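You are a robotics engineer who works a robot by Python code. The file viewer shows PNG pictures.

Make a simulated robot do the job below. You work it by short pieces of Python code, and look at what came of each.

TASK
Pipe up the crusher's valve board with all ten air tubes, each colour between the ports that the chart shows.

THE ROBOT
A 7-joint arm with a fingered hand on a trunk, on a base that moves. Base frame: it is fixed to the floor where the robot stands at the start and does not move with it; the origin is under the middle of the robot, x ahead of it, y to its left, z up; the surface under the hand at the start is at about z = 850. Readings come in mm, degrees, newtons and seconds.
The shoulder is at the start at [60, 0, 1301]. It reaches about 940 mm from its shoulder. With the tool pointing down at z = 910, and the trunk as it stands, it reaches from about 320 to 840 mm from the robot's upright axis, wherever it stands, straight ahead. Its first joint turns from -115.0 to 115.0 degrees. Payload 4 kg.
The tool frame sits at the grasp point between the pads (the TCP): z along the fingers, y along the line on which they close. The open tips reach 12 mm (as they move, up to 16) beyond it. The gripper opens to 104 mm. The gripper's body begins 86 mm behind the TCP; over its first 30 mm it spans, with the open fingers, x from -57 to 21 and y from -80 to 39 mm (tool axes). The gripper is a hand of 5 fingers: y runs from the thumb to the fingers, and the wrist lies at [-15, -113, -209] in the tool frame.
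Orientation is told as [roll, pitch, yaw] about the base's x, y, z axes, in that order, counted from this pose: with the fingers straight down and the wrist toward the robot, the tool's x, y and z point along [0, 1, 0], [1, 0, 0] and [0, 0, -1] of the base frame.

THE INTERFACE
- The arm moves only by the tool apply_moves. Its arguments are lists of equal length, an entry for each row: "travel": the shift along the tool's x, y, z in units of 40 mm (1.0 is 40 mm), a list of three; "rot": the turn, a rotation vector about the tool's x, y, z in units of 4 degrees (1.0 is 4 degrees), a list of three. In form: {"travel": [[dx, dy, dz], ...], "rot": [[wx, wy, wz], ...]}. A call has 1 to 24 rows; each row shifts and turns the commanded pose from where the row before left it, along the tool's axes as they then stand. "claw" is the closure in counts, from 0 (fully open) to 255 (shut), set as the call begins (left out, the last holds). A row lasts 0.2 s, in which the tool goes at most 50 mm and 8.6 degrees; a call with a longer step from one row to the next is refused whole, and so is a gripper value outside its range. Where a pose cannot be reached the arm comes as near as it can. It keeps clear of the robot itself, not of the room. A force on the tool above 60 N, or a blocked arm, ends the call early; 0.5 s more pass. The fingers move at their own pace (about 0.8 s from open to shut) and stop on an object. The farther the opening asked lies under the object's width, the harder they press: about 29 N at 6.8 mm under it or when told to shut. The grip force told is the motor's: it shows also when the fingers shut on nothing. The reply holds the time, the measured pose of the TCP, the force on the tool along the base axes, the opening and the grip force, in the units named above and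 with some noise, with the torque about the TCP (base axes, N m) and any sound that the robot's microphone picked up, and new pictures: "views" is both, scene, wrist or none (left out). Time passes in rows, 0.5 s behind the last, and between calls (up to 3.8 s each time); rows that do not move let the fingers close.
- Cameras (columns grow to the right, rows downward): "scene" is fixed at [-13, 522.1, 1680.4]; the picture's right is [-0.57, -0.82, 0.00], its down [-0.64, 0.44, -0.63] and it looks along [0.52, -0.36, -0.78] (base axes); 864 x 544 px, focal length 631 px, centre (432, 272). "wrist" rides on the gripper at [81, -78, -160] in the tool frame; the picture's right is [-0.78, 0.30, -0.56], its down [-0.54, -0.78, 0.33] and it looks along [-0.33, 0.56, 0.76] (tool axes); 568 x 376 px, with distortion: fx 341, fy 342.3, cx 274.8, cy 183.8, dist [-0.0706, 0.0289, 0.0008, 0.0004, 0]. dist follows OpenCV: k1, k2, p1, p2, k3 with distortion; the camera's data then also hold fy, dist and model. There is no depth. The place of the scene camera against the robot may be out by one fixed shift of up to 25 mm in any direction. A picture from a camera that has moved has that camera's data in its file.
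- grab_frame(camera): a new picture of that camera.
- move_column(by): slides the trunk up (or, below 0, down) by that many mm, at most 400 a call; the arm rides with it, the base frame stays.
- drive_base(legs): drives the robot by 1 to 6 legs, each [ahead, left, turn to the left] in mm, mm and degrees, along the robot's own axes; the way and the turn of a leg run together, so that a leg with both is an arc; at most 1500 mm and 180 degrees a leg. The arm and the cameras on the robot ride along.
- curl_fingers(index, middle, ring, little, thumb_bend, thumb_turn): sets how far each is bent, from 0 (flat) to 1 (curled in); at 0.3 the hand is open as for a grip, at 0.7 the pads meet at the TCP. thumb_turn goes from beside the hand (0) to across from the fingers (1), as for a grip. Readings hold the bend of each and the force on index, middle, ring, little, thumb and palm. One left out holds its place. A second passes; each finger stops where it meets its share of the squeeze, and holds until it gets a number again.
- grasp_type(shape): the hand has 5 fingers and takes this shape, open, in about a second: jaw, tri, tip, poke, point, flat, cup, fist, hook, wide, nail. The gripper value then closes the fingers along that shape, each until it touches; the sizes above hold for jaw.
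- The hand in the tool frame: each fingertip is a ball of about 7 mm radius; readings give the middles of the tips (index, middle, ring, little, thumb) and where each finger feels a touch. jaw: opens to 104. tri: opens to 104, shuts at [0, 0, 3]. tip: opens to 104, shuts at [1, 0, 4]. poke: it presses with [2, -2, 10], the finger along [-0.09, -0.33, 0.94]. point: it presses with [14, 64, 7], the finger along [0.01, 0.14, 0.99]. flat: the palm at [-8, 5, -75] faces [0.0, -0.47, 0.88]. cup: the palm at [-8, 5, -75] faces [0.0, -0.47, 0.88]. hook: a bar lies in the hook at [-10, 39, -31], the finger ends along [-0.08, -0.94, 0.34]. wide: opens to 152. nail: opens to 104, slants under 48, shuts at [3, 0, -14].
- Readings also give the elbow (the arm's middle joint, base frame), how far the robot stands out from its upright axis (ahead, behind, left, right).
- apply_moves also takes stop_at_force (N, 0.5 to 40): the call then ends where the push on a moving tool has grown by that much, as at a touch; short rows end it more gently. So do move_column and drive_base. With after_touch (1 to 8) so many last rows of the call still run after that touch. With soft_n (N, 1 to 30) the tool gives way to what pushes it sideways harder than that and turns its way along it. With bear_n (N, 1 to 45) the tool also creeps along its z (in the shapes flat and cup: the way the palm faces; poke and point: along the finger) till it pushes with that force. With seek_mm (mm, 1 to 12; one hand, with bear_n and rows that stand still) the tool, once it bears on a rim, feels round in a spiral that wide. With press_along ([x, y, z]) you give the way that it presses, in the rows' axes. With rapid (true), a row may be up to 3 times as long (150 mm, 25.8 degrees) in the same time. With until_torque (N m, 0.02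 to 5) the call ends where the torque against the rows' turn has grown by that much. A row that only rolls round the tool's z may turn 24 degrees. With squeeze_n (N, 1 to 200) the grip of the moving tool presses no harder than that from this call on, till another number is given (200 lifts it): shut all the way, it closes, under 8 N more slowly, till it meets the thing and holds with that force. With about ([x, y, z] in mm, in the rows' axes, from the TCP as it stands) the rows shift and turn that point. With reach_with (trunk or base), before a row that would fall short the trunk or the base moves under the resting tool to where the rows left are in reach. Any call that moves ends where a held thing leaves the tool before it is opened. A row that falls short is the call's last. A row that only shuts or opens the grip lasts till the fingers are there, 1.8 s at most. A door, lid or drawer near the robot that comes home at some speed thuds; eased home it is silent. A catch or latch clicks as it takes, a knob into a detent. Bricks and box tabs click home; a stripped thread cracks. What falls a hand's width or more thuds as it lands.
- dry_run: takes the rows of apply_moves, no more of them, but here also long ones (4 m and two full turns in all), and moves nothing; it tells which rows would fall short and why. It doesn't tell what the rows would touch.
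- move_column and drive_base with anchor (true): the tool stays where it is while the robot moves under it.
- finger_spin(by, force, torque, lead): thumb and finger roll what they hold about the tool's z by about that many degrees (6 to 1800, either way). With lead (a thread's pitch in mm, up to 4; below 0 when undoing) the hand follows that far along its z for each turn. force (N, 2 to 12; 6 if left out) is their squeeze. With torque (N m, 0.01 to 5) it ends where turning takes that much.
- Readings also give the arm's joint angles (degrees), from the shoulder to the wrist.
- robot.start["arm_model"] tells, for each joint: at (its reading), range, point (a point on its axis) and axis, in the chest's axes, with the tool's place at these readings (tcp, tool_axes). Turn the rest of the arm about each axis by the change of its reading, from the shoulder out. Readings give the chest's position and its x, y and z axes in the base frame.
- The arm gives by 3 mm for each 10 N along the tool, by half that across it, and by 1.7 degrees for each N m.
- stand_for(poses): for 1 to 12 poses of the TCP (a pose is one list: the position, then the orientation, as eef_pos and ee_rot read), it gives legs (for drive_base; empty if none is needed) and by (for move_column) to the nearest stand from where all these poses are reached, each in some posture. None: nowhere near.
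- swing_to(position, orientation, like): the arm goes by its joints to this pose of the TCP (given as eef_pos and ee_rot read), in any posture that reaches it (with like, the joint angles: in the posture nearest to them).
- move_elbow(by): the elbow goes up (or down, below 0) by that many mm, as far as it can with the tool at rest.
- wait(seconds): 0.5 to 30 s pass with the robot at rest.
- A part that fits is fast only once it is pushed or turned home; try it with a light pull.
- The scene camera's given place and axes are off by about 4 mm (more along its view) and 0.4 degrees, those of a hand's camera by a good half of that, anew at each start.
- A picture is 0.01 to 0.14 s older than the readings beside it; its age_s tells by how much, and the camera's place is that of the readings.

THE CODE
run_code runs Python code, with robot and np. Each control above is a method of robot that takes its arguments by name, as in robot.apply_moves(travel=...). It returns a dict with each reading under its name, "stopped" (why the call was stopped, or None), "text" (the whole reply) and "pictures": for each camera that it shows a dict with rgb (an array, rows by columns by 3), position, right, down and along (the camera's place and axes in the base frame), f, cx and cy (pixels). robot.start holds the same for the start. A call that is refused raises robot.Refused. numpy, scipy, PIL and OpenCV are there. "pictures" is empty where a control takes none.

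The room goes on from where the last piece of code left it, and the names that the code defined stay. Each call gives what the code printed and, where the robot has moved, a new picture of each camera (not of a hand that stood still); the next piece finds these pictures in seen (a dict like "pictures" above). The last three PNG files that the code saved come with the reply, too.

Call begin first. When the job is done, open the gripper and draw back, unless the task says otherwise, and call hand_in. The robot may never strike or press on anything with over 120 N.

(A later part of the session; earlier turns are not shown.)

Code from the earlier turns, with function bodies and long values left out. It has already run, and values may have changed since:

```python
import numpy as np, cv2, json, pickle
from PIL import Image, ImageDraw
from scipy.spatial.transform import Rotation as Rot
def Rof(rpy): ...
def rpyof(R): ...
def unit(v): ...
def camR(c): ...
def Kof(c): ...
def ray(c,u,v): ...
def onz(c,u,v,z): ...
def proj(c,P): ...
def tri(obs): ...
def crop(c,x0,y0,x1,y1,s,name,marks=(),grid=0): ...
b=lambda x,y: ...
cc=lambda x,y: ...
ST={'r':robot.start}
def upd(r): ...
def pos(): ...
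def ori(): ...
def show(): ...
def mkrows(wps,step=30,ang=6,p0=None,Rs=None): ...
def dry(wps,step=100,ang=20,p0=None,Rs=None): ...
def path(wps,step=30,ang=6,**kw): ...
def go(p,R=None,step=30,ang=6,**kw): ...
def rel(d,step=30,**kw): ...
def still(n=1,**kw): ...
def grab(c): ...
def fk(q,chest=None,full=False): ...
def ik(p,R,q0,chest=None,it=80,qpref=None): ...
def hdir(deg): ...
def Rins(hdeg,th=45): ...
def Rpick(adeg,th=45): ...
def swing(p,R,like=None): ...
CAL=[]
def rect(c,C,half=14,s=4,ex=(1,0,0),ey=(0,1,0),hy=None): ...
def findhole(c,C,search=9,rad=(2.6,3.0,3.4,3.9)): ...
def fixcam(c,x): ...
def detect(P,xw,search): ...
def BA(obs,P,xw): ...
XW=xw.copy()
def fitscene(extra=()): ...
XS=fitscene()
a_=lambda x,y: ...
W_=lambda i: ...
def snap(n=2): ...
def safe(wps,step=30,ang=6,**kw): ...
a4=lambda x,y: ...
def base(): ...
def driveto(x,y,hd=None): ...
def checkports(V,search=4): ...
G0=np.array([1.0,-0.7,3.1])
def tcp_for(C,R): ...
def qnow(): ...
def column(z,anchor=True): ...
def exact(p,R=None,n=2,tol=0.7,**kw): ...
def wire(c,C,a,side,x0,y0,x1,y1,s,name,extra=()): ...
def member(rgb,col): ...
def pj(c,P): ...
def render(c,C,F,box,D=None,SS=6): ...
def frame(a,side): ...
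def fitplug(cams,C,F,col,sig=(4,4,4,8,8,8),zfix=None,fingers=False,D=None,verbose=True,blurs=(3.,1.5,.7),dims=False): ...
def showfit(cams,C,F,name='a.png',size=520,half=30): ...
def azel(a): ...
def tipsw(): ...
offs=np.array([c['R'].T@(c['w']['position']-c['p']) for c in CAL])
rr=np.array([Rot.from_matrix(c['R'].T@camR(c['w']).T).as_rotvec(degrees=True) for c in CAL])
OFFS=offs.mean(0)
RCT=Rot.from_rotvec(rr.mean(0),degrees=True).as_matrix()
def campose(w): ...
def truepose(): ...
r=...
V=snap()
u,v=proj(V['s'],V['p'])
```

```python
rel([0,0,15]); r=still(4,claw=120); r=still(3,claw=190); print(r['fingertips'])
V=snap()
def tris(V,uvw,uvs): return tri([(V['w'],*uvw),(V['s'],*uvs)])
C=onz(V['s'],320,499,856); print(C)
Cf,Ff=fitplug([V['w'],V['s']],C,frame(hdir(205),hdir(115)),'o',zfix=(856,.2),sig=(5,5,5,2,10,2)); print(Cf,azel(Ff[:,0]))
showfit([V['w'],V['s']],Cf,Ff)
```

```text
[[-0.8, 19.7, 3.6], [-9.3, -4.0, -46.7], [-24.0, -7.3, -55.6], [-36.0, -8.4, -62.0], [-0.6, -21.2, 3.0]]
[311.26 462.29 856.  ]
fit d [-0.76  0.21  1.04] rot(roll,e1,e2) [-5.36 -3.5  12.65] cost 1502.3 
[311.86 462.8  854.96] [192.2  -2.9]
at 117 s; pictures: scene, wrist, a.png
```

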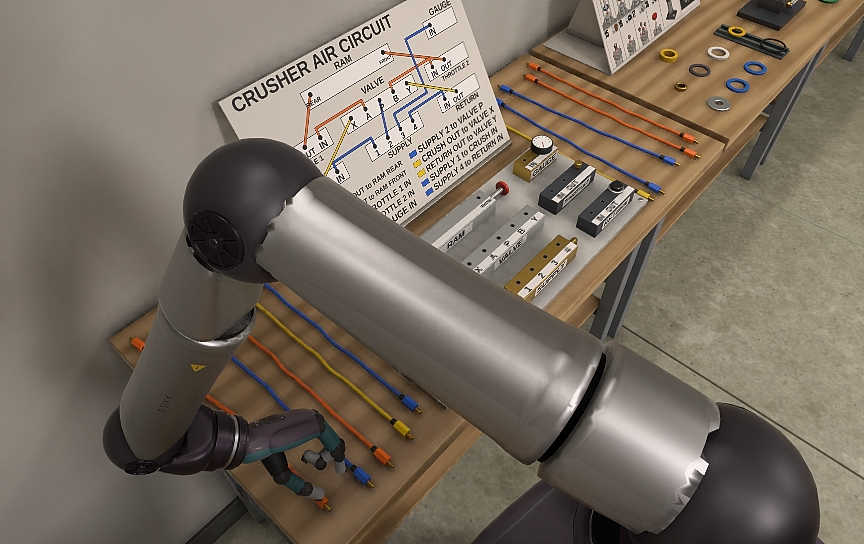

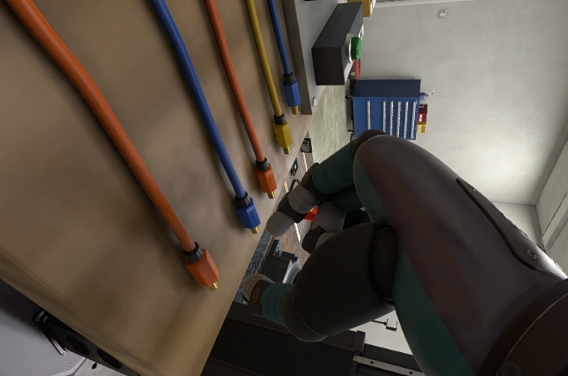

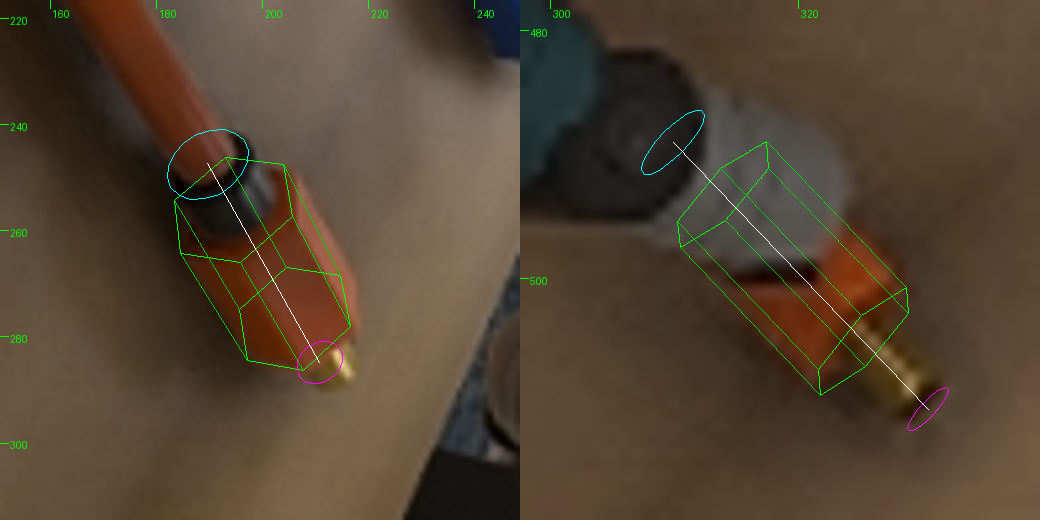

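```python
lib6 = r'''
def _meas(r):
    p=np.array(r['eef_pos'],float);R=Rof(r['ee_rot']);v=.64
    w=r.get('pictures',{}).get('wrist')
    if w is not None:
        p2,R2=campose(w); p=.4*p+.6*p2; v=.25
    return p,R,v
def upd(r,pred=None,q=None):
    ST['r']=r
    if r.get('stopped'): print('STOPPED:',r['stopped'][:110])
    for ln in r['text'].split('\n'):
        if not ln.startswith('stopped') and any(w in ln.lower() for w in ('sound','click','thud','heard','short','slid','left the','felt','sank')): print('NOTE:',ln)
    p,R,v=_meas(r); ST['meas']=p
    if pred is None or r.get('stopped') or np.linalg.norm(pred-p)>4: ST['p'],ST['v']=p,v
    else:
        P=ST['v']+q*q
        if q==0: k=0
        else: k=P/(P+v)
        ST['p']=pred+k*(p-pred); ST['v']=(1-k)*P
    ST['R']=R
    return r
def pos(): return ST['p'].copy()
def ori(): return ST['R'].copy()
def path(wps,step=30,ang=6,**kw):
    T,W=mkrows(wps,step,ang); kw.setdefault('views','wrist')
    for i in range(0,len(T),24):
        p=pos();R=ori();L=0;A=0
        for t,w in zip(T[i:i+24],W[i:i+24]):
            p=p+R@np.array(t)*40; R=R@Rot.from_rotvec(np.array(w)*4,degrees=True).as_matrix(); L+=40*np.linalg.norm(t);A+=4*np.linalg.norm(w)
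        r=robot.apply_moves(travel=T[i:i+24],rot=W[i:i+24],**kw)
        upd(r,None if ('bear_n' in kw or 'soft_n' in kw) else p,.12+.005*L+.02*A)
        if r.get('stopped'): break
    return r
def still(n=1,**kw):
    r=robot.apply_moves(travel=[[0,0,0]]*n,rot=[[0,0,0]]*n,**kw)
    return upd(r,None if ('bear_n' in kw or 'soft_n' in kw) else pos(),0)
def snap(n=1):
    r=still(n,views='both'); w=dict(r['pictures']['wrist']); R=ori()
    w['position']=pos()+R@OFFS if np.linalg.norm(r['contact_force'])<2.5 else ST['meas']+R@OFFS
    w['right'],w['down'],w['along']=(R@RCT).T
    return {'w':fixcam(w,XW),'s':fixcam(r['pictures']['scene'],XS),'p':w['position']-R@OFFS,'R':R,'tips':np.array(r['fingertips']),'q':r['joint angles'],'touch':{k:v for k,v in r.items() if 'touch' in k}}
def downtool(): return [float(x) for x in ori().T@np.array([0,0,-1.])]
def grip():
    r=ST['r'];t=np.array(r['fingertips']); print('w',r['gripper_width'],'gf',r['gripper_force'],'ff',r['finger forces'][0],r['finger forces'][4],'tips',t[0],t[4],'tipz',tipsw()[[0,4],2],'F',r['contact_force'],{k:v for k,v in r.items() if 'touch' in k or 'feel' in k})
'''
open('lib6.py','w').write(lib6); exec(lib6)
upd(ST['r'])
C=np.array([311.5,462.6,858]); Rg=Rpick(194,50)
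go(tcp_for(C+[0,0,20],Rg),Rg); go(tcp_for(C+[0,0,4],Rg),Rg,step=8); print(pos()-tcp_for(C+[0,0,4],Rg)); 
go(tcp_for(C+[0,0,0],Rg),Rg,step=2); grip()
r=still(5,bear_n=4,press_along=downtool()); grip()
r=still(10,bear_n=4,press_along=downtool(),claw=255,squeeze_n=5); grip(); print(r['text'])
V=snap()
u,v=proj(V['w'],V['p']); I1=crop(V['w'],u-60,v-60,u+60,v+60,5,None)
u,v=proj(V['s'],V['p']); I2=crop(V['s'],int(u)-30,int(v)-30,int(u)+30,int(v)+30,10,None)
def side(ims,name='a.png'):
    W=sum(i.size[0] for i in ims);H=max(i.size[1] for i in ims);J=Image.new('RGB',(W,H));x=0
    for i in ims: J.paste(i,(x,0));x+=i.size[0]
    J.save(name)
side([I1,I2])
```

```text
[ 0.46 -0.02 -0.21]
w 24.7 gf 0.1 ff 0.6 1.0 tips [-0.8 19.7  3.6] [ -0.5 -21.5   2.4] tipz [858.98 859.63] F [-0.4, 0.3, 2.0] {'touch': [[2.5, 21.9, 13.7], None, None, None, [3.5, -25.6, 12.1]]}
w 22.8 gf 0.4 ff 4.1 2.0 tips [ 0.1 17.   3.6] [ -1.  -19.4   2.7] tipz [858.41 859.74] F [0.9, 1.1, 5.6] {'touch': [[3.2, 18.3, 12.3], None, None, None, [1.8, -21.8, 11.5]]}
w 16.9 gf 5.4 ff 5.9 1.7 tips [ 1.4 14.2  3.5] [ -0.4 -10.2   2.1] tipz [857.2 859.3] F [0.9, -1.7, 4.6] {'touch': [[2.6, 12.2, 9.1], None, None, None, [2.2, -4.6, 4.0]]}
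clock: 124.1
eef_pos: [312.4, 461.8, 860.7]
ee_rot: [-40.1, -0.3, -76.1]
contact_force: [0.9, -1.7, 4.6]
mean force: [0.51, -0.95, 4.24]
wrist_torque: [-0.07, -0.01, 0.0]
gripper_width: 16.9
gripper_force: 5.4
shape: tip
bend: [0.65, 0.99, 1.0, 1.0, 0.65, 1.0]
finger forces: [5.9, 0.1, 0.1, 0.0, 1.7, 0.0]
fingertips: [[1.4, 14.2, 3.5], [-7.9, -3.1, -57.1], [-25.0, -5.0, -64.0], [-35.8, -6.9, -68.7], [-0.4, -10.2, 2.1]]
touch: [[2.6, 12.2, 9.1], -, -, -, [2.2, -4.6, 4.0]]
joint angles: [-26.4, 81.1, 19.1, 72.0, 141.8, -85.4, -55.2]
elbow: [312.9, 435.3, 1324.3]
joints allow a turn about the tool's z of: [60.0, -130.0]
trunk travel left (down, up): [-851.0, 139.0]
robot x, y, heading: [-53.4, 279.5, 0.0]
stands out: [521.0, 276.0, 388.0, 276.0]
chest position: [-55.1, 281.0, 1270.0]
chest axes: [[1.0, 0.0024, -0.0016], [-0.0024, 1.0, -0.0015], [0.0016, 0.0015, 1.0]]
at 124 s; pictures: scene, wrist, a.png
```

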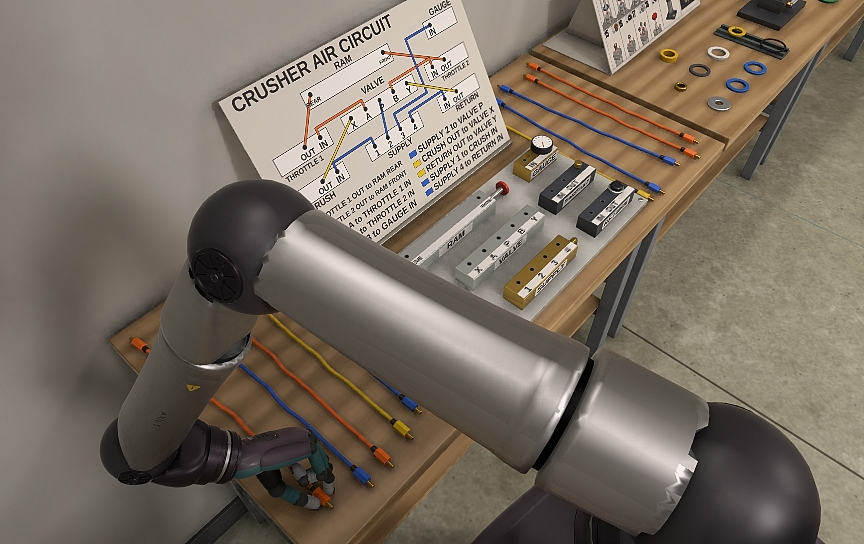

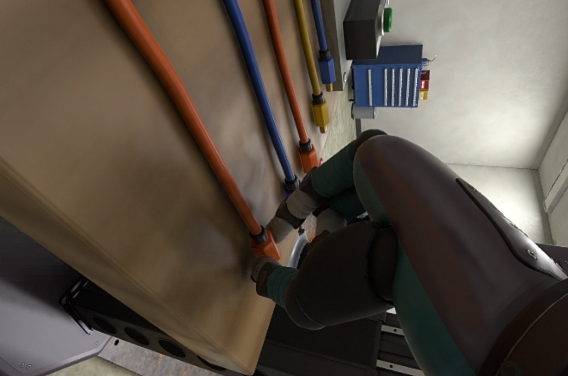

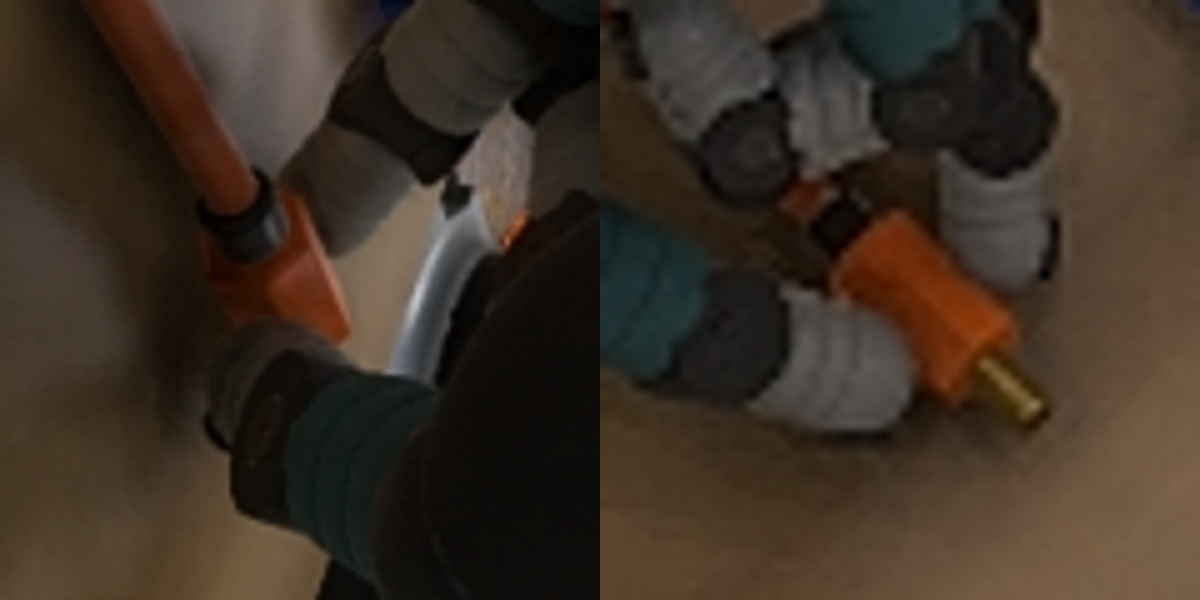

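```python
rel([0,0,4],step=1.5); grip()
rel([0,0,12],step=6); grip()
def tile(V,s=400):
    c=V['p']+V['R']@G0
    u,v=proj(V['w'],c); I1=crop(V['w'],int(u)-50,int(v)-50,int(u)+50,int(v)+50,s/100,None)
    u,v=proj(V['s'],c); I2=crop(V['s'],int(u)-25,int(v)-25,int(u)+25,int(v)+25,s/50,None)
    J=Image.new('RGB',(s,2*s));J.paste(I1,(0,0));J.paste(I2,(0,s));return J
T_=[tile(snap())]
for sq in (8,11):
    r=still(4,claw=255,squeeze_n=sq); grip(); T_.append(tile(snap()))
    if r['stopped']: break
side(T_)
```

```text
w 10.6 gf 2.8 ff 1.3 1.2 tips [ 1.2 13.2  3.6] [ -0.4 -10.2   2.1] tipz [859.7  861.79] F [0.6, 0.6, 0.2] {'touch': [[1.7, 8.2, 6.0], None, None, None, [2.0, -4.7, 5.0]]}
STOPPED: stopped in row 2: the held thing left the tool; the commanded pose is now the measured one
w 0.0 gf 2.5 ff 0.0 0.0 tips [0.6 8.3 5.1] [ 0.5 -6.6  2.2] tipz [869.44 871.67] F [0.6, 0.1, -1.0] {}
w 0.0 gf 7.9 ff 0.0 0.1 tips [1.6 5.7 3.9] [ 0.8 -5.   3.9] tipz [869.7  870.18] F [-0.2, -0.9, -0.2] {}
w 0.0 gf 10.9 ff 0.0 0.1 tips [2.3 3.7 4.2] [-2.7 -3.7  2.9] tipz [869.02 873.2 ] F [-0.3, 0.0, 0.0] {}
at 131 s; pictures: scene, wrist, a.png
```

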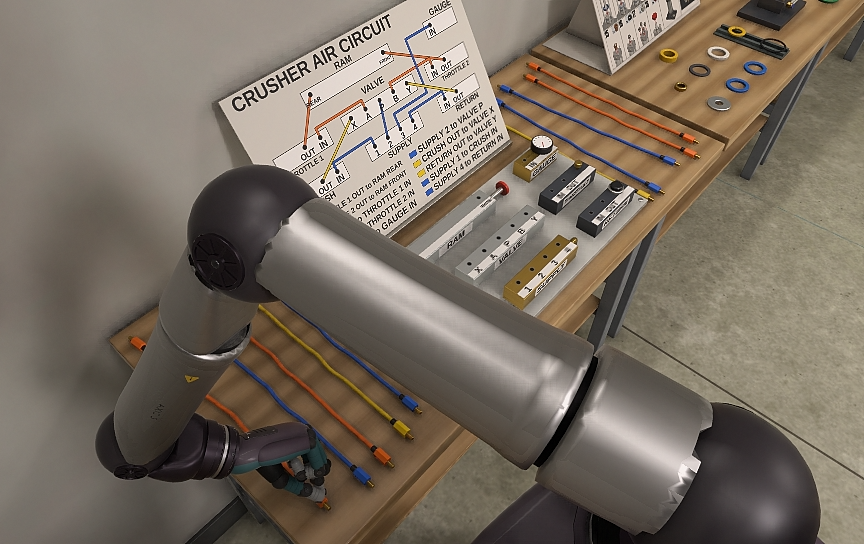

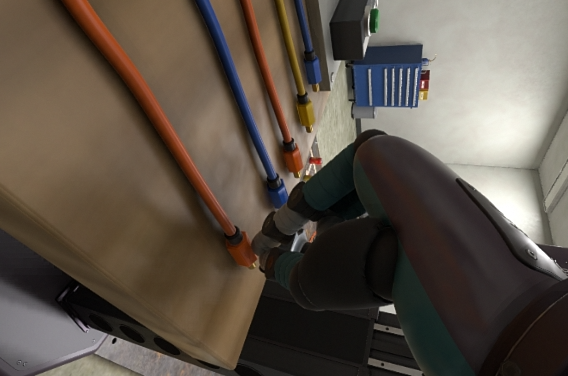

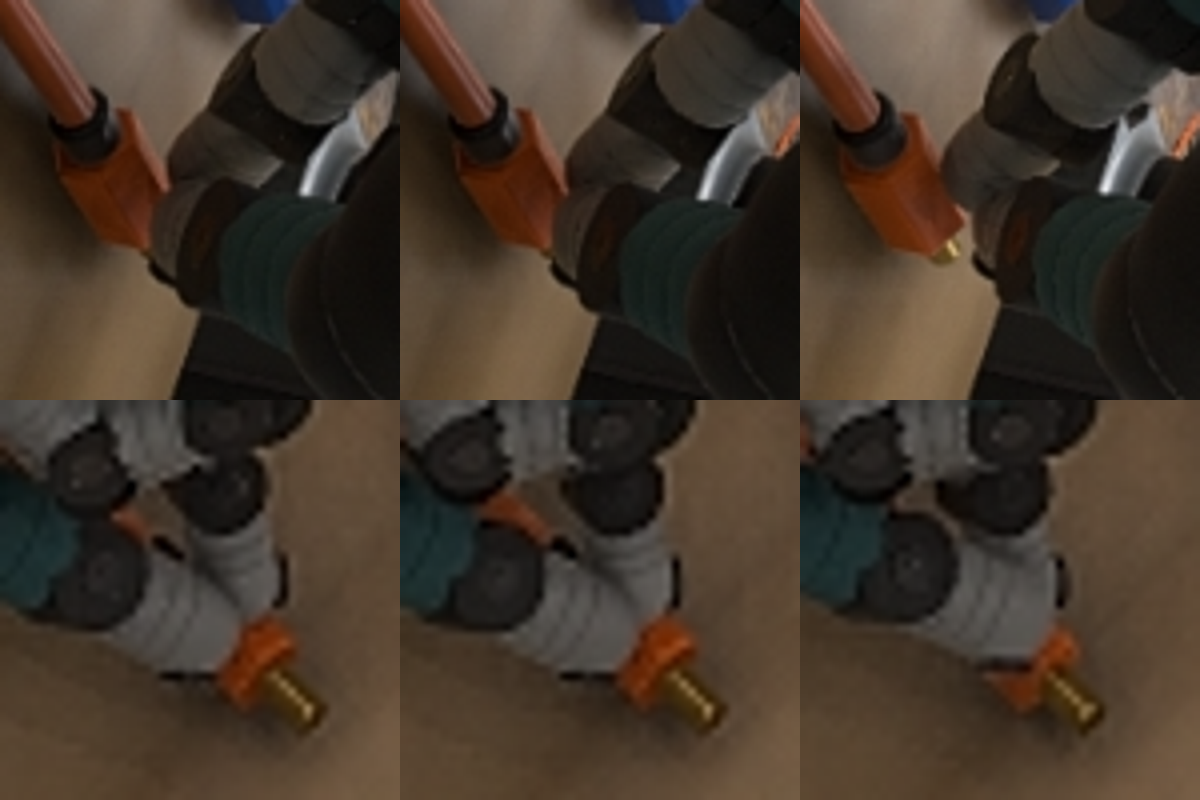

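```python
rel([0,0,35]); r=still(3,claw=150,squeeze_n=200)
upd(robot.grasp_type(shape='nail')); r=still(5,claw=195); grip()
V=snap()
Cf,Ff=fitplug([V['w']],[311.5,462.6,855.5],frame(hdir(194),hdir(104)),'o',zfix=(855.3,.05),sig=(2,5,5,1,10,1)); print(Cf,azel(Ff[:,0]))
showfit([V['w'],V['s']],Cf,Ff)
```

```text
w 24.4 gf 0.0 ff 0.1 0.0 tips [  2.   19.9 -14.1] [  2.  -20.1 -15. ] tipz [918.09 918.63] F [0.0, -0.6, -0.1] {}
fit d [-0.86 -0.22  0.23] rot(roll,e1,e2) [-0.39 -2.17  0.14] cost 438.2 
[312.39 462.59 855.27] [193.9  -2.2]
at 137 s; pictures: scene, wrist, a.png
```

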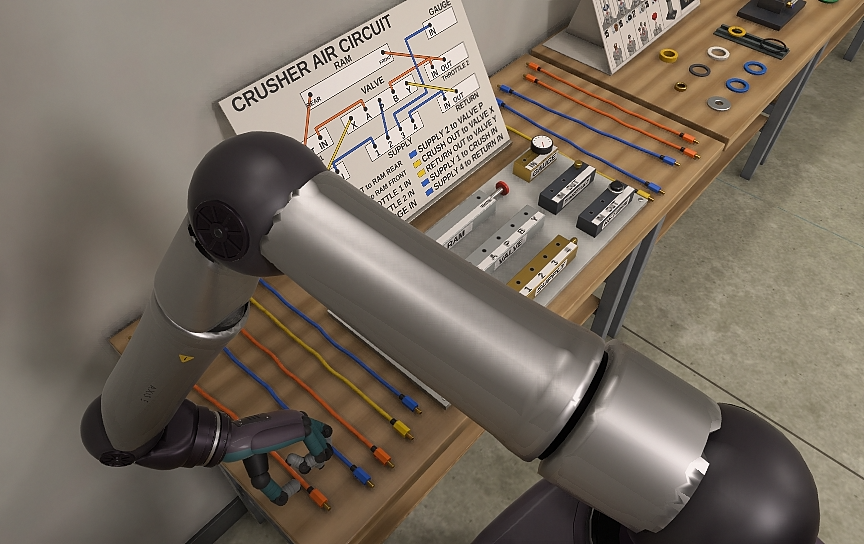

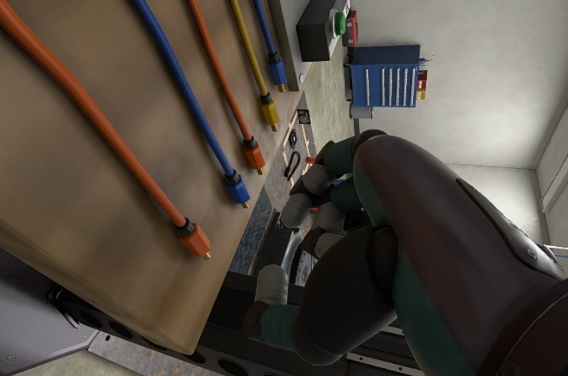

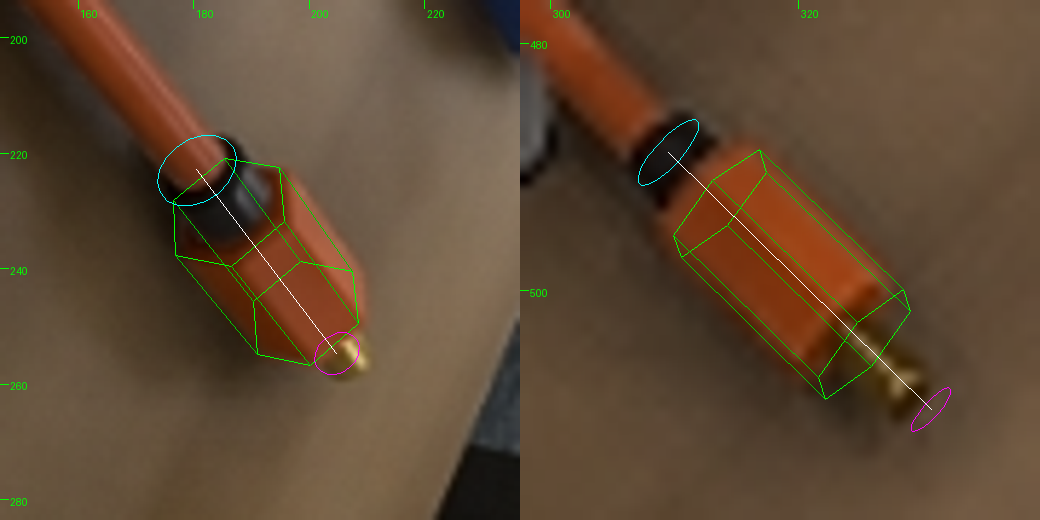

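```python
G0=np.array([2.6,0,-14.7])
C=np.array([312.4,462.3,858]); Rg=Rpick(194,50)
go(tcp_for(C+[0,0,25],Rg),Rg); go(tcp_for(C+[0,0,6],Rg),Rg,step=8); grip()
go(tcp_for(C+[0,0,-2],Rg),Rg,step=1,stop_at_force=3); grip()
r=still(5,bear_n=3,press_along=downtool()); grip()
T_=[tile(snap())]
r=still(10,bear_n=3,press_along=downtool(),claw=255,squeeze_n=6); grip()
T_.append(tile(snap()))
side(T_)
```

```text
w 24.4 gf 0.0 ff 0.0 0.0 tips [  2.   19.9 -14.1] [  2.  -20.1 -15. ] tipz [863.7  864.46] F [0.6, 0.9, -0.2] {}
STOPPED: stopped in row 8: the force on the tool changed by as much as was asked; the commanded pose now lies on the ro
w 24.2 gf 0.0 ff 1.2 0.0 tips [  1.3  19.2 -13.7] [  2.  -20.1 -15. ] tipz [858.13 858.73] F [0.5, 0.3, 1.3] {'touch': [[5.8, 15.0, -5.8], None, None, None, None]}
w 24.1 gf 0.1 ff 2.7 0.9 tips [  1.3  19.2 -13.7] [  2.  -20.1 -15. ] tipz [858.39 859.  ] F [-0.1, 0.3, 3.8] {'touch': [[6.3, 14.6, -5.8], None, None, None, [8.3, -15.0, -8.0]]}
w 9.9 gf 6.4 ff 6.8 4.6 tips [  3.2  10.2 -14. ] [  3.4 -14.2 -15.5] tipz [858.01 859.07] F [0.6, -1.2, 3.0] {'touch': [[2.3, 6.7, -8.9], None, None, None, [1.4, -7.6, -9.1]]}
at 146 s; pictures: scene, wrist, a.png
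```

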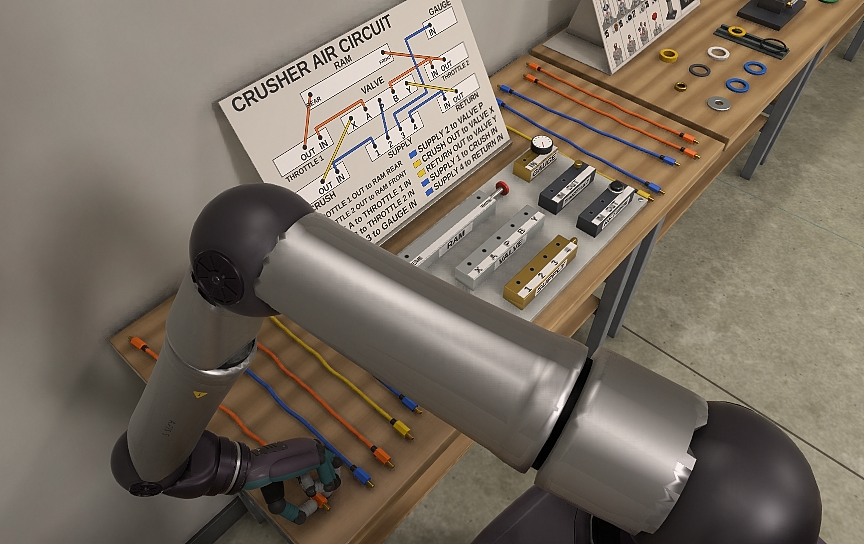

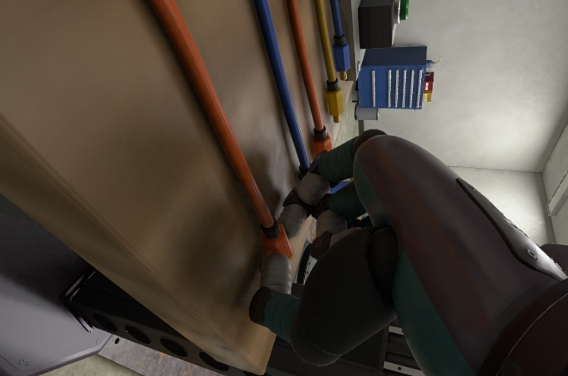

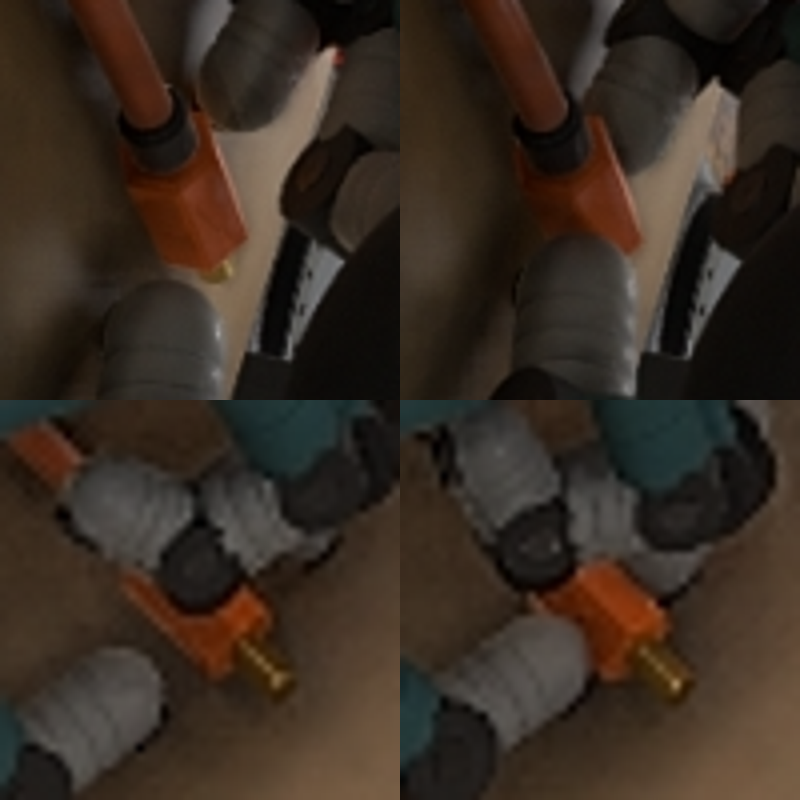

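```python
r=rel([0,0,5],step=2); grip()
if not r['stopped']: r=rel([0,0,20],step=7); grip()
T_=[tile(snap())]
if not r['stopped']:
  for sq in (9,12):
    r=still(4,claw=255,squeeze_n=sq); grip(); T_.append(tile(snap()))
    if r['stopped']: break
side(T_)
```

```text
w 8.8 gf 2.9 ff 3.2 3.2 tips [  2.   10.8 -12.7] [  3.4 -14.2 -15.5] tipz [862.45 863.77] F [0.9, 0.6, -0.3] {'touch': [[2.4, 5.9, -10.1], None, None, None, [0.4, -7.5, -9.0]]}
STOPPED: stopped in row 3: the held thing left the tool; the commanded pose is now the measured one
w 0.1 gf 0.5 ff 0.0 0.1 tips [  3.7   5.3 -13.4] [  2.3  -7.6 -15. ] tipz [882.74 884.91] F [0.4, -0.1, 0.5] {}
at 149 s; pictures: scene, wrist, a.png
```

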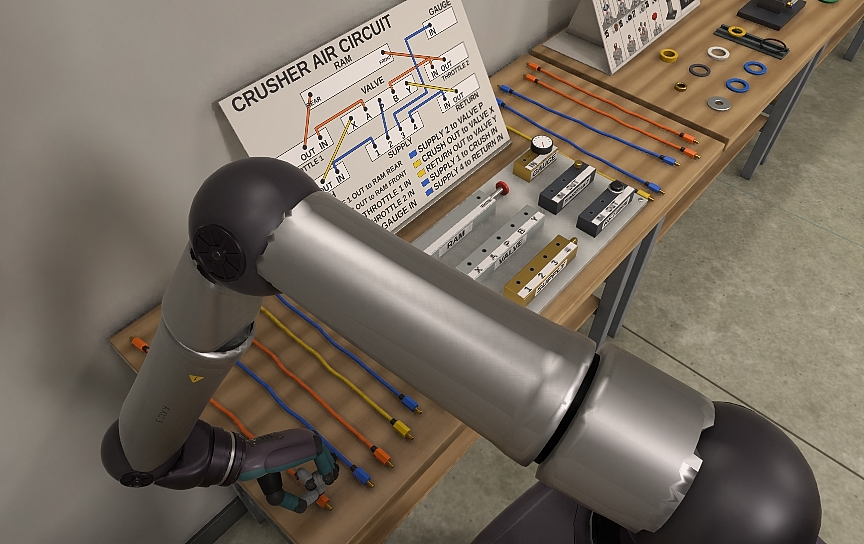

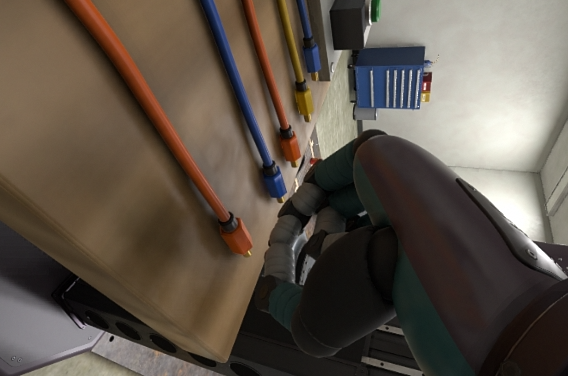

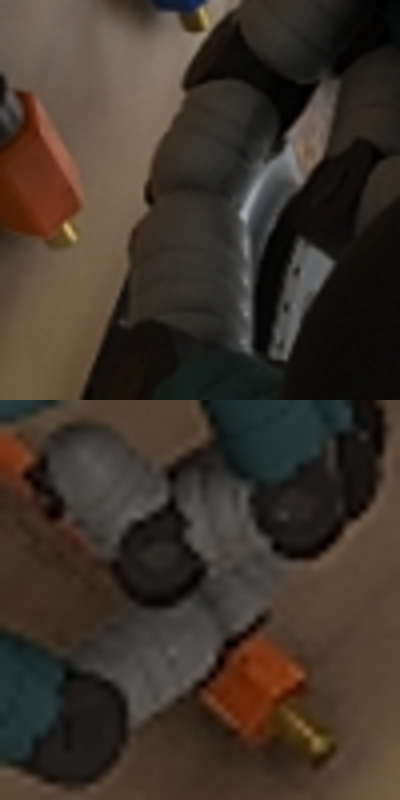

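```python
rel([0,0,25]); r=still(3,claw=195,squeeze_n=200)
V=snap()
Cf,Ff=fitplug([V['w']],[312.4,462.6,855.5],frame(hdir(194),hdir(104)),'o',zfix=(855.3,.05),sig=(2,5,5,1,10,1)); print(Cf,azel(Ff[:,0]))
Rg=Rpick(azel(Ff[:,0])[0],90); C=np.array([Cf[0],Cf[1],858])
safe([(tcp_for(C+[0,0,35],Rg),Rg)])
V2=snap()
Cf,Ff=fitplug([V['w'],V2['w']],Cf,Ff,'o',sig=(2,5,5,1,10,3)); print(Cf,azel(Ff[:,0]),azel(Ff[:,1]))
showfit([V['w'],V2['w']],Cf,Ff)
```

```text
fit d [ 0.39 -1.58  0.24] rot(roll,e1,e2) [-2.3  -2.72 -1.6 ] cost 466.6 
[312.4  460.97 855.26] [195.5  -2.8]
fit d [-1.52  1.4  -0.71] rot(roll,e1,e2) [-21.06  -0.87  -0.29] cost 886.5 
[313.46 462.69 856.1 ] [195.6  -3.7] [107.2  23.3]
at 154 s; pictures: scene, wrist, a.png
```

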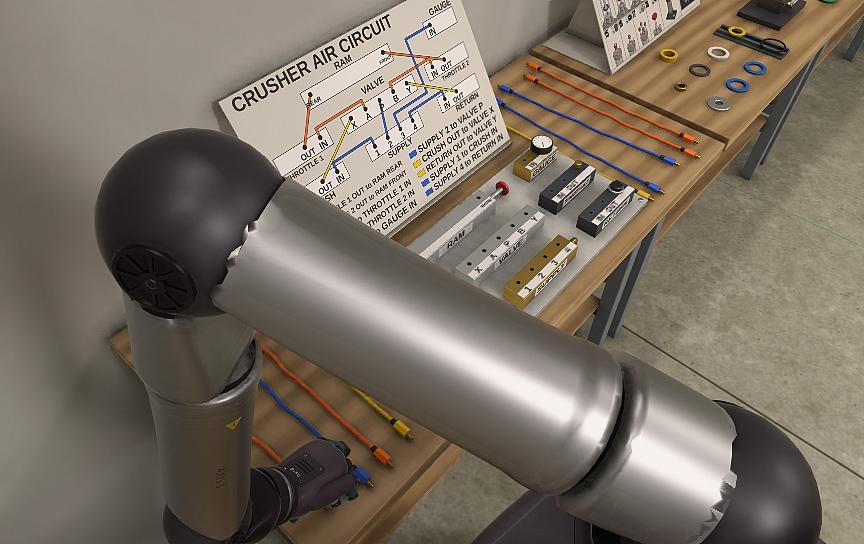

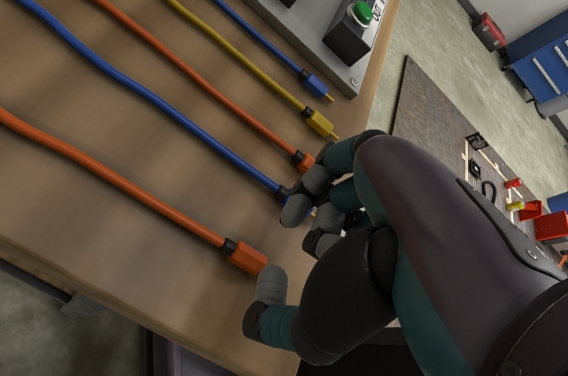

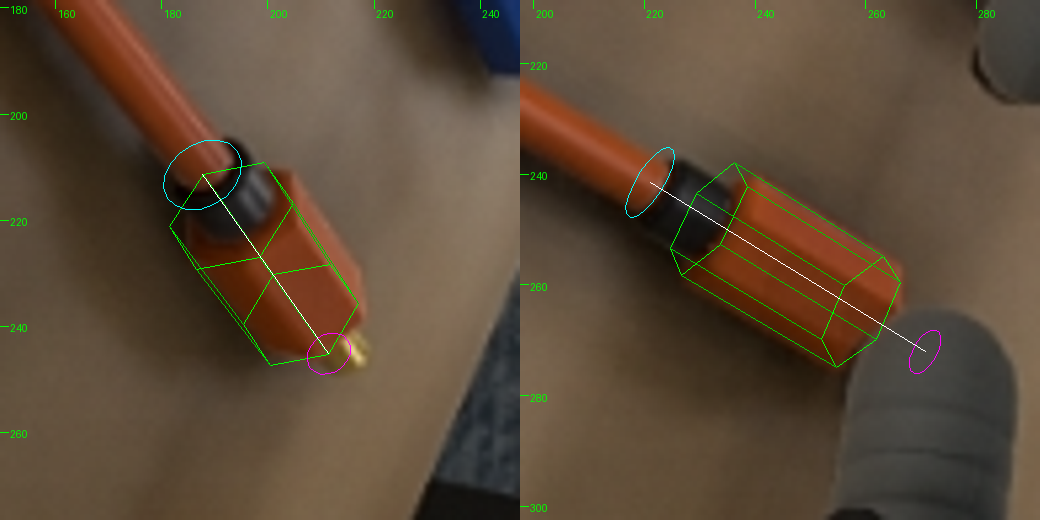

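```python
C=np.array([312.5,461.5,858]); Rg=Rpick(195,90)
go(tcp_for(C+[0,0,5],Rg),Rg,step=10); grip()
go(tcp_for(C+[0,0,-3],Rg),Rg,step=1,stop_at_force=3); grip()
r=still(5,bear_n=3); grip()
r=still(10,bear_n=3,claw=255,squeeze_n=6); grip()
T_=[tile(snap())]
r=rel([0,0,16],step=8); grip()
T_.append(tile(snap()))
if not r['stopped']:
  for sq in (6,10,15):
    r=still(5,claw=255,squeeze_n=sq); grip()
    if r['stopped']: break
T_.append(tile(snap()))
side(T_)
```

```text
w 25.0 gf 0.0 ff 0.0 0.1 tips [  2.4  19.3 -14.2] [  3.  -20.2 -15.2] tipz [863.18 864.11] F [0.2, 0.2, 0.8] {}
STOPPED: stopped in row 9: the force on the tool changed by as much as was asked; the commanded pose now lies on the ro
w 24.9 gf 0.1 ff 1.2 0.0 tips [  2.4  19.3 -14.2] [  3.  -20.2 -15.2] tipz [858.48 859.42] F [-1.3, 0.7, 1.1] {'touch': [[6.4, 15.7, -7.2], None, None, None, None]}
w 25.0 gf 0.0 ff 2.9 0.0 tips [  2.5  19.5 -13.5] [  3.  -20.2 -15.2] tipz [857.38 858.94] F [-0.4, -0.5, 3.2] {'touch': [[6.0, 16.0, -6.0], None, None, None, None]}
w 8.7 gf 5.8 ff 6.6 6.2 tips [  3.2  10.3 -13.6] [  3.1 -13.7 -15.1] tipz [857.81 859.31] F [0.0, 0.6, 3.4] {'touch': [[4.1, 7.2, -12.1], None, None, None, [3.2, -8.3, -12.8]]}
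w 8.1 gf 5.9 ff 4.4 4.2 tips [  3.2  10.3 -13.6] [  3.1 -13.7 -15.1] tipz [872.72 874.18] F [0.1, 0.3, -0.5] {'touch': [[2.7, 6.0, -11.7], None, None, None, [2.2, -8.0, -12.2]]}
w 8.1 gf 6.4 ff 4.4 4.1 tips [  3.2  10.3 -13.6] [  3.1 -13.7 -15.1] tipz [872.72 874.18] F [-0.4, -1.1, 0.0] {'touch': [[2.9, 5.2, -11.6], None, None, None, [3.0, -8.4, -11.6]]}
w 6.5 gf 9.8 ff 7.9 7.6 tips [  5.5   8.5 -13.6] [  2.9 -11.3 -14.4] tipz [872.73 873.48] F [-0.1, -0.4, -0.8] {'touch': [[2.1, 4.3, -8.6], None, None, None, [2.4, -7.4, -10.2]]}
w 5.5 gf 14.6 ff 12.6 13.1 tips [  4.4   8.7 -12.9] [  2.9 -11.3 -14.4] tipz [872.02 873.48] F [0.0, 0.5, 0.4] {'touch': [[0.9, 4.5, -9.4], None, None, None, [0.9, -6.8, -8.7]]}
at 167 s; pictures: scene, wrist, a.png
```

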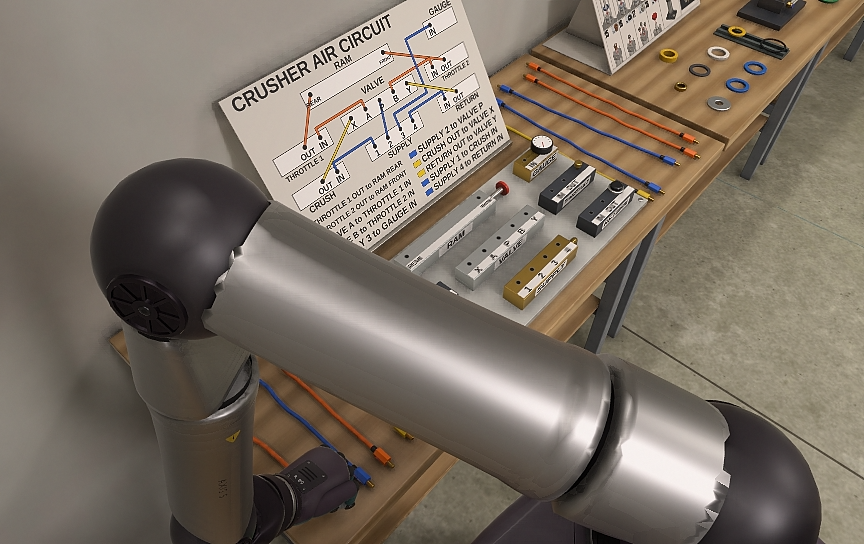

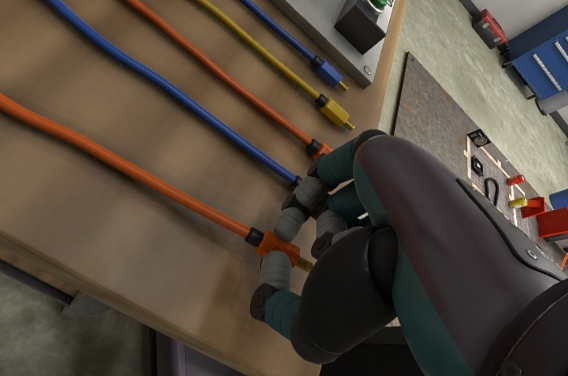

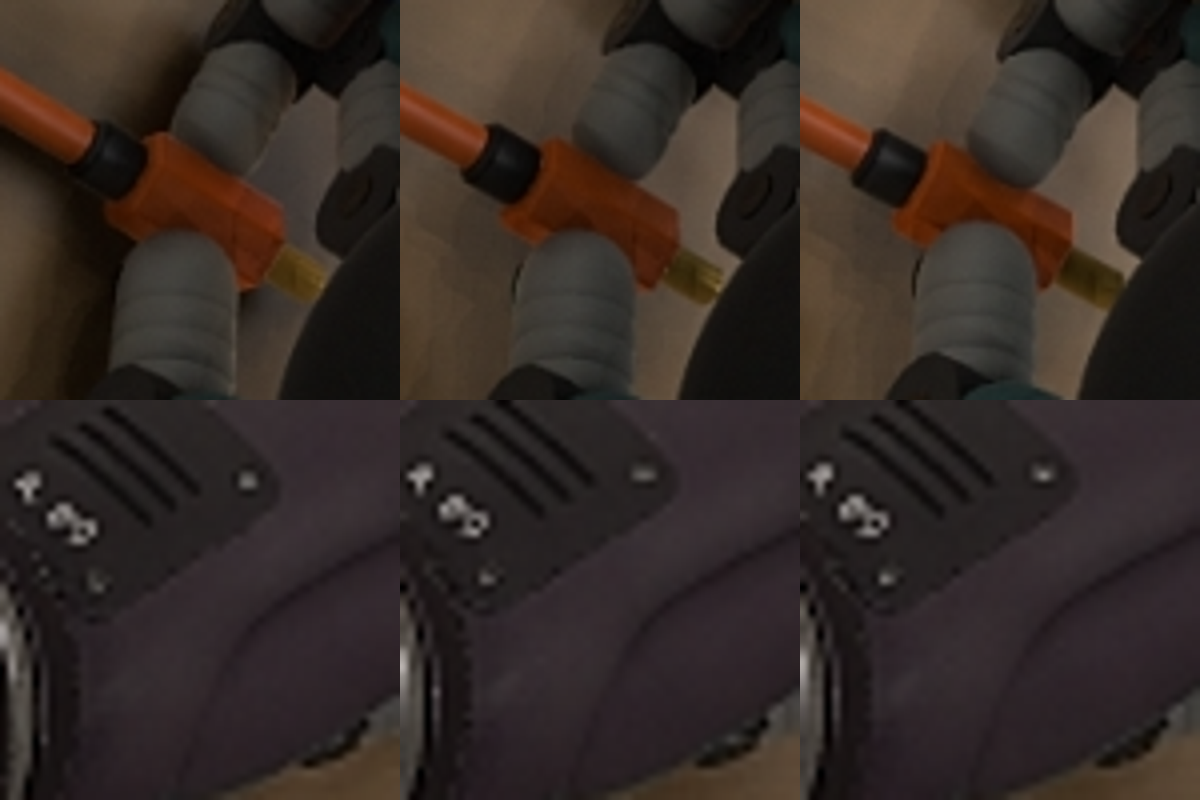

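```python
def pc(): return pos()+ori()@G0
def goc(C,R=None,**kw):
    R=ori() if R is None else R
    return safe([(tcp_for(C,R),R)],**kw)
r=goc(pc()+hdir(15)*15+[0,0,80],step=15); grip()
Va=snap()
if not r['stopped']:
    r=goc(pc()+hdir(15)*70+[0,0,40],Rins(15,90)@Rot.from_rotvec([0,0,0]).as_matrix(),step=15,ang=5) if False else r
side([crop(Va['w'],0,0,568,376,1.5,None),crop(Va['s'],80,280,420,544,2.1,None)])
print(dry([(tcp_for(pc()+hdir(15)*70+[0,0,40],Rins(15,90)),Rins(15,90))],30,8)['text'])
```

```text
w 5.0 gf 14.9 ff 12.5 13.2 tips [  4.4   8.7 -12.9] [  2.9 -11.3 -14.4] tipz [952.23 953.69] F [-0.5, -0.7, 0.1] {'touch': [[1.0, 4.7, -9.2], None, None, None, [2.2, -7.9, -9.2]]}
every row is in reach
fingertips at the last pose, as now bent (base frame): [[398.0, 475.0, 995.0], [351.0, 474.0, 982.0], [345.0, 474.0, 966.0], [338.0, 473.0, 954.0], [391.0, 495.0, 994.0]]
at 169 s; pictures: scene, wrist, a.png
```

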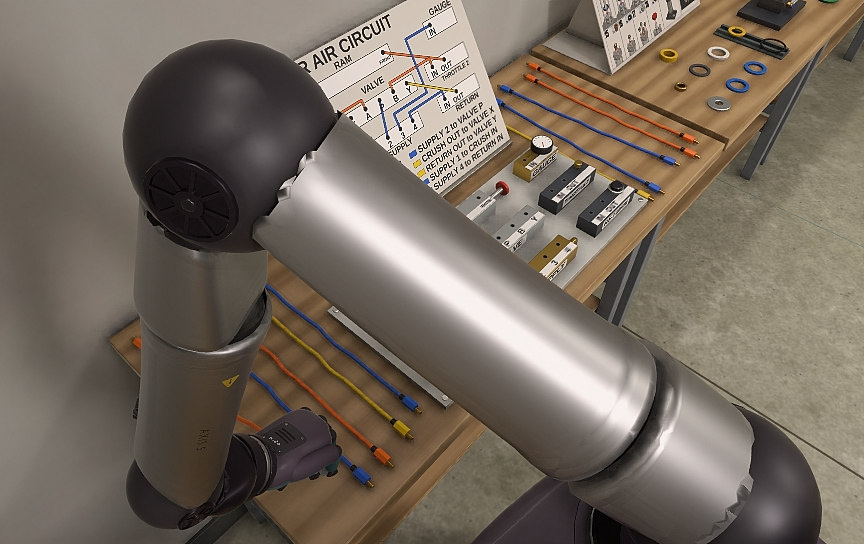

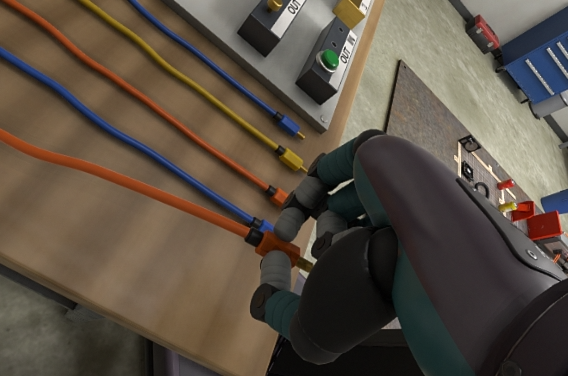

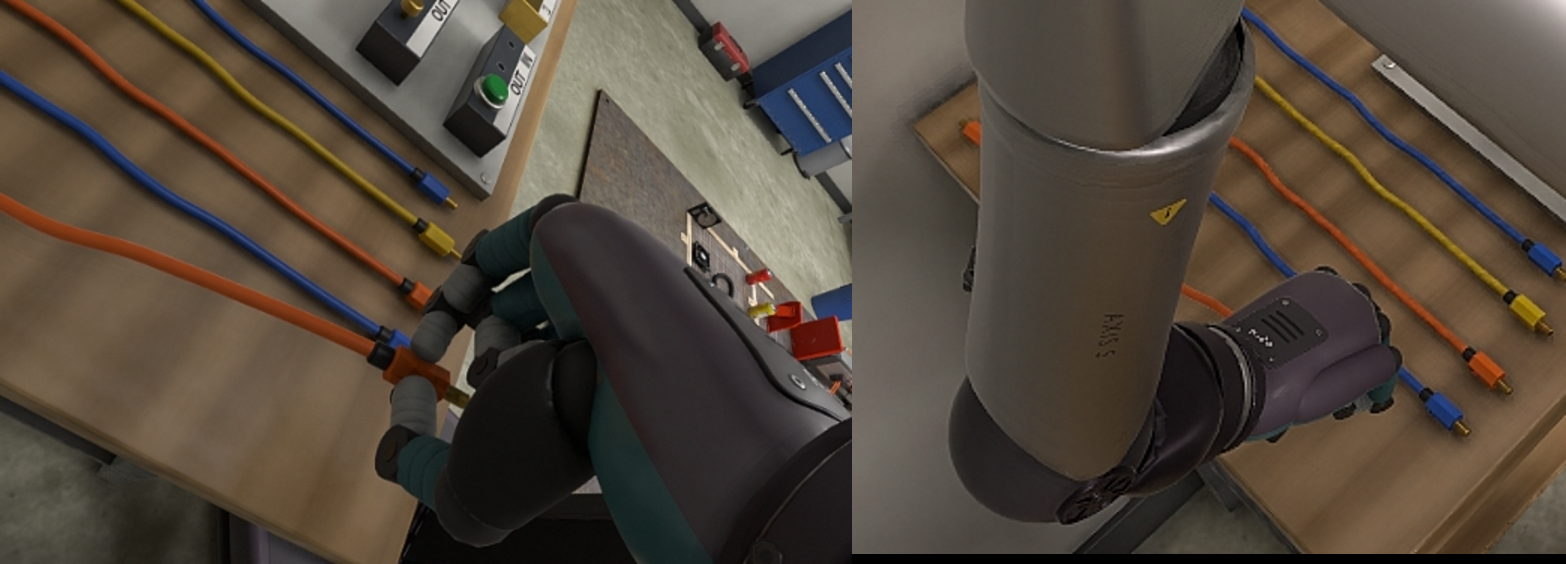

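```python
def driveto(x,y,hd=None,anchor=False):
    bx,by,bh=base(); hd=bh if hd is None else hd
    d=np.array([x-bx,y-by,0]); legs=[[float(d@hdir(bh)),float(d@hdir(bh+90)),0.]]
    if abs(hd-bh)>1: legs.append([0,0,float(hd-bh)])
    r=upd(robot.drive_base(legs=legs,anchor=anchor)); print('base',base(),'chest',r['chest position']); return r
driveto(-30,60,anchor=True); grip(); show()
r=goc(pc()+hdir(15)*80+[0,0,60],Rins(15,90),step=15,ang=5); grip(); show()
Va=snap()
side([crop(Va['s'],60,150,500,544,2.5,None,grid=20)])
```

```text
base [-33.9  59.2   0.6] chest [-30.9, 62.5, 1273.0]
w 5.0 gf 15.0 ff 13.0 13.5 tips [  4.4   8.7 -12.9] [  2.9 -11.3 -14.4] tipz [952.33 953.79] F [0.2, -0.4, 0.2] {'touch': [[1.6, 4.3, -9.4], None, None, None, [2.6, -7.0, -9.7]]}
t 174.4 p [320.4, 466.2, 939.4] rpy [0.2, -0.1, -74.5] F [0.2, -0.4, 0.2] T [-0.01, 0.01, -0.01] w 5.0 gf 15.0 ff [13.0, 0.1, 0.0, 0.1, 13.5, 0.0] q [-51.6, 70.3, 21.2, 68.3, 136.4, -80.8, -18.3]
w 5.0 gf 15.3 ff 13.0 13.7 tips [  4.4   8.7 -12.9] [  2.9 -11.3 -14.4] tipz [1015.91 1014.41] F [0.5, -0.4, -0.5] {'touch': [[1.2, 3.8, -9.7], None, None, None, [2.8, -6.7, -9.6]]}
t 178.7 p [414.7, 493.6, 1011.8] rpy [90.1, 0.0, -74.8] F [0.5, -0.4, -0.5] T [-0.01, 0.0, 0.01] w 5.0 gf 15.3 ff [13.0, 0.1, 0.1, 0.0, 13.7, 0.1] q [-79.7, 85.1, -12.6, 68.4, 105.6, -84.2, 61.7]
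at 179 s; pictures: scene, wrist, a.png
```

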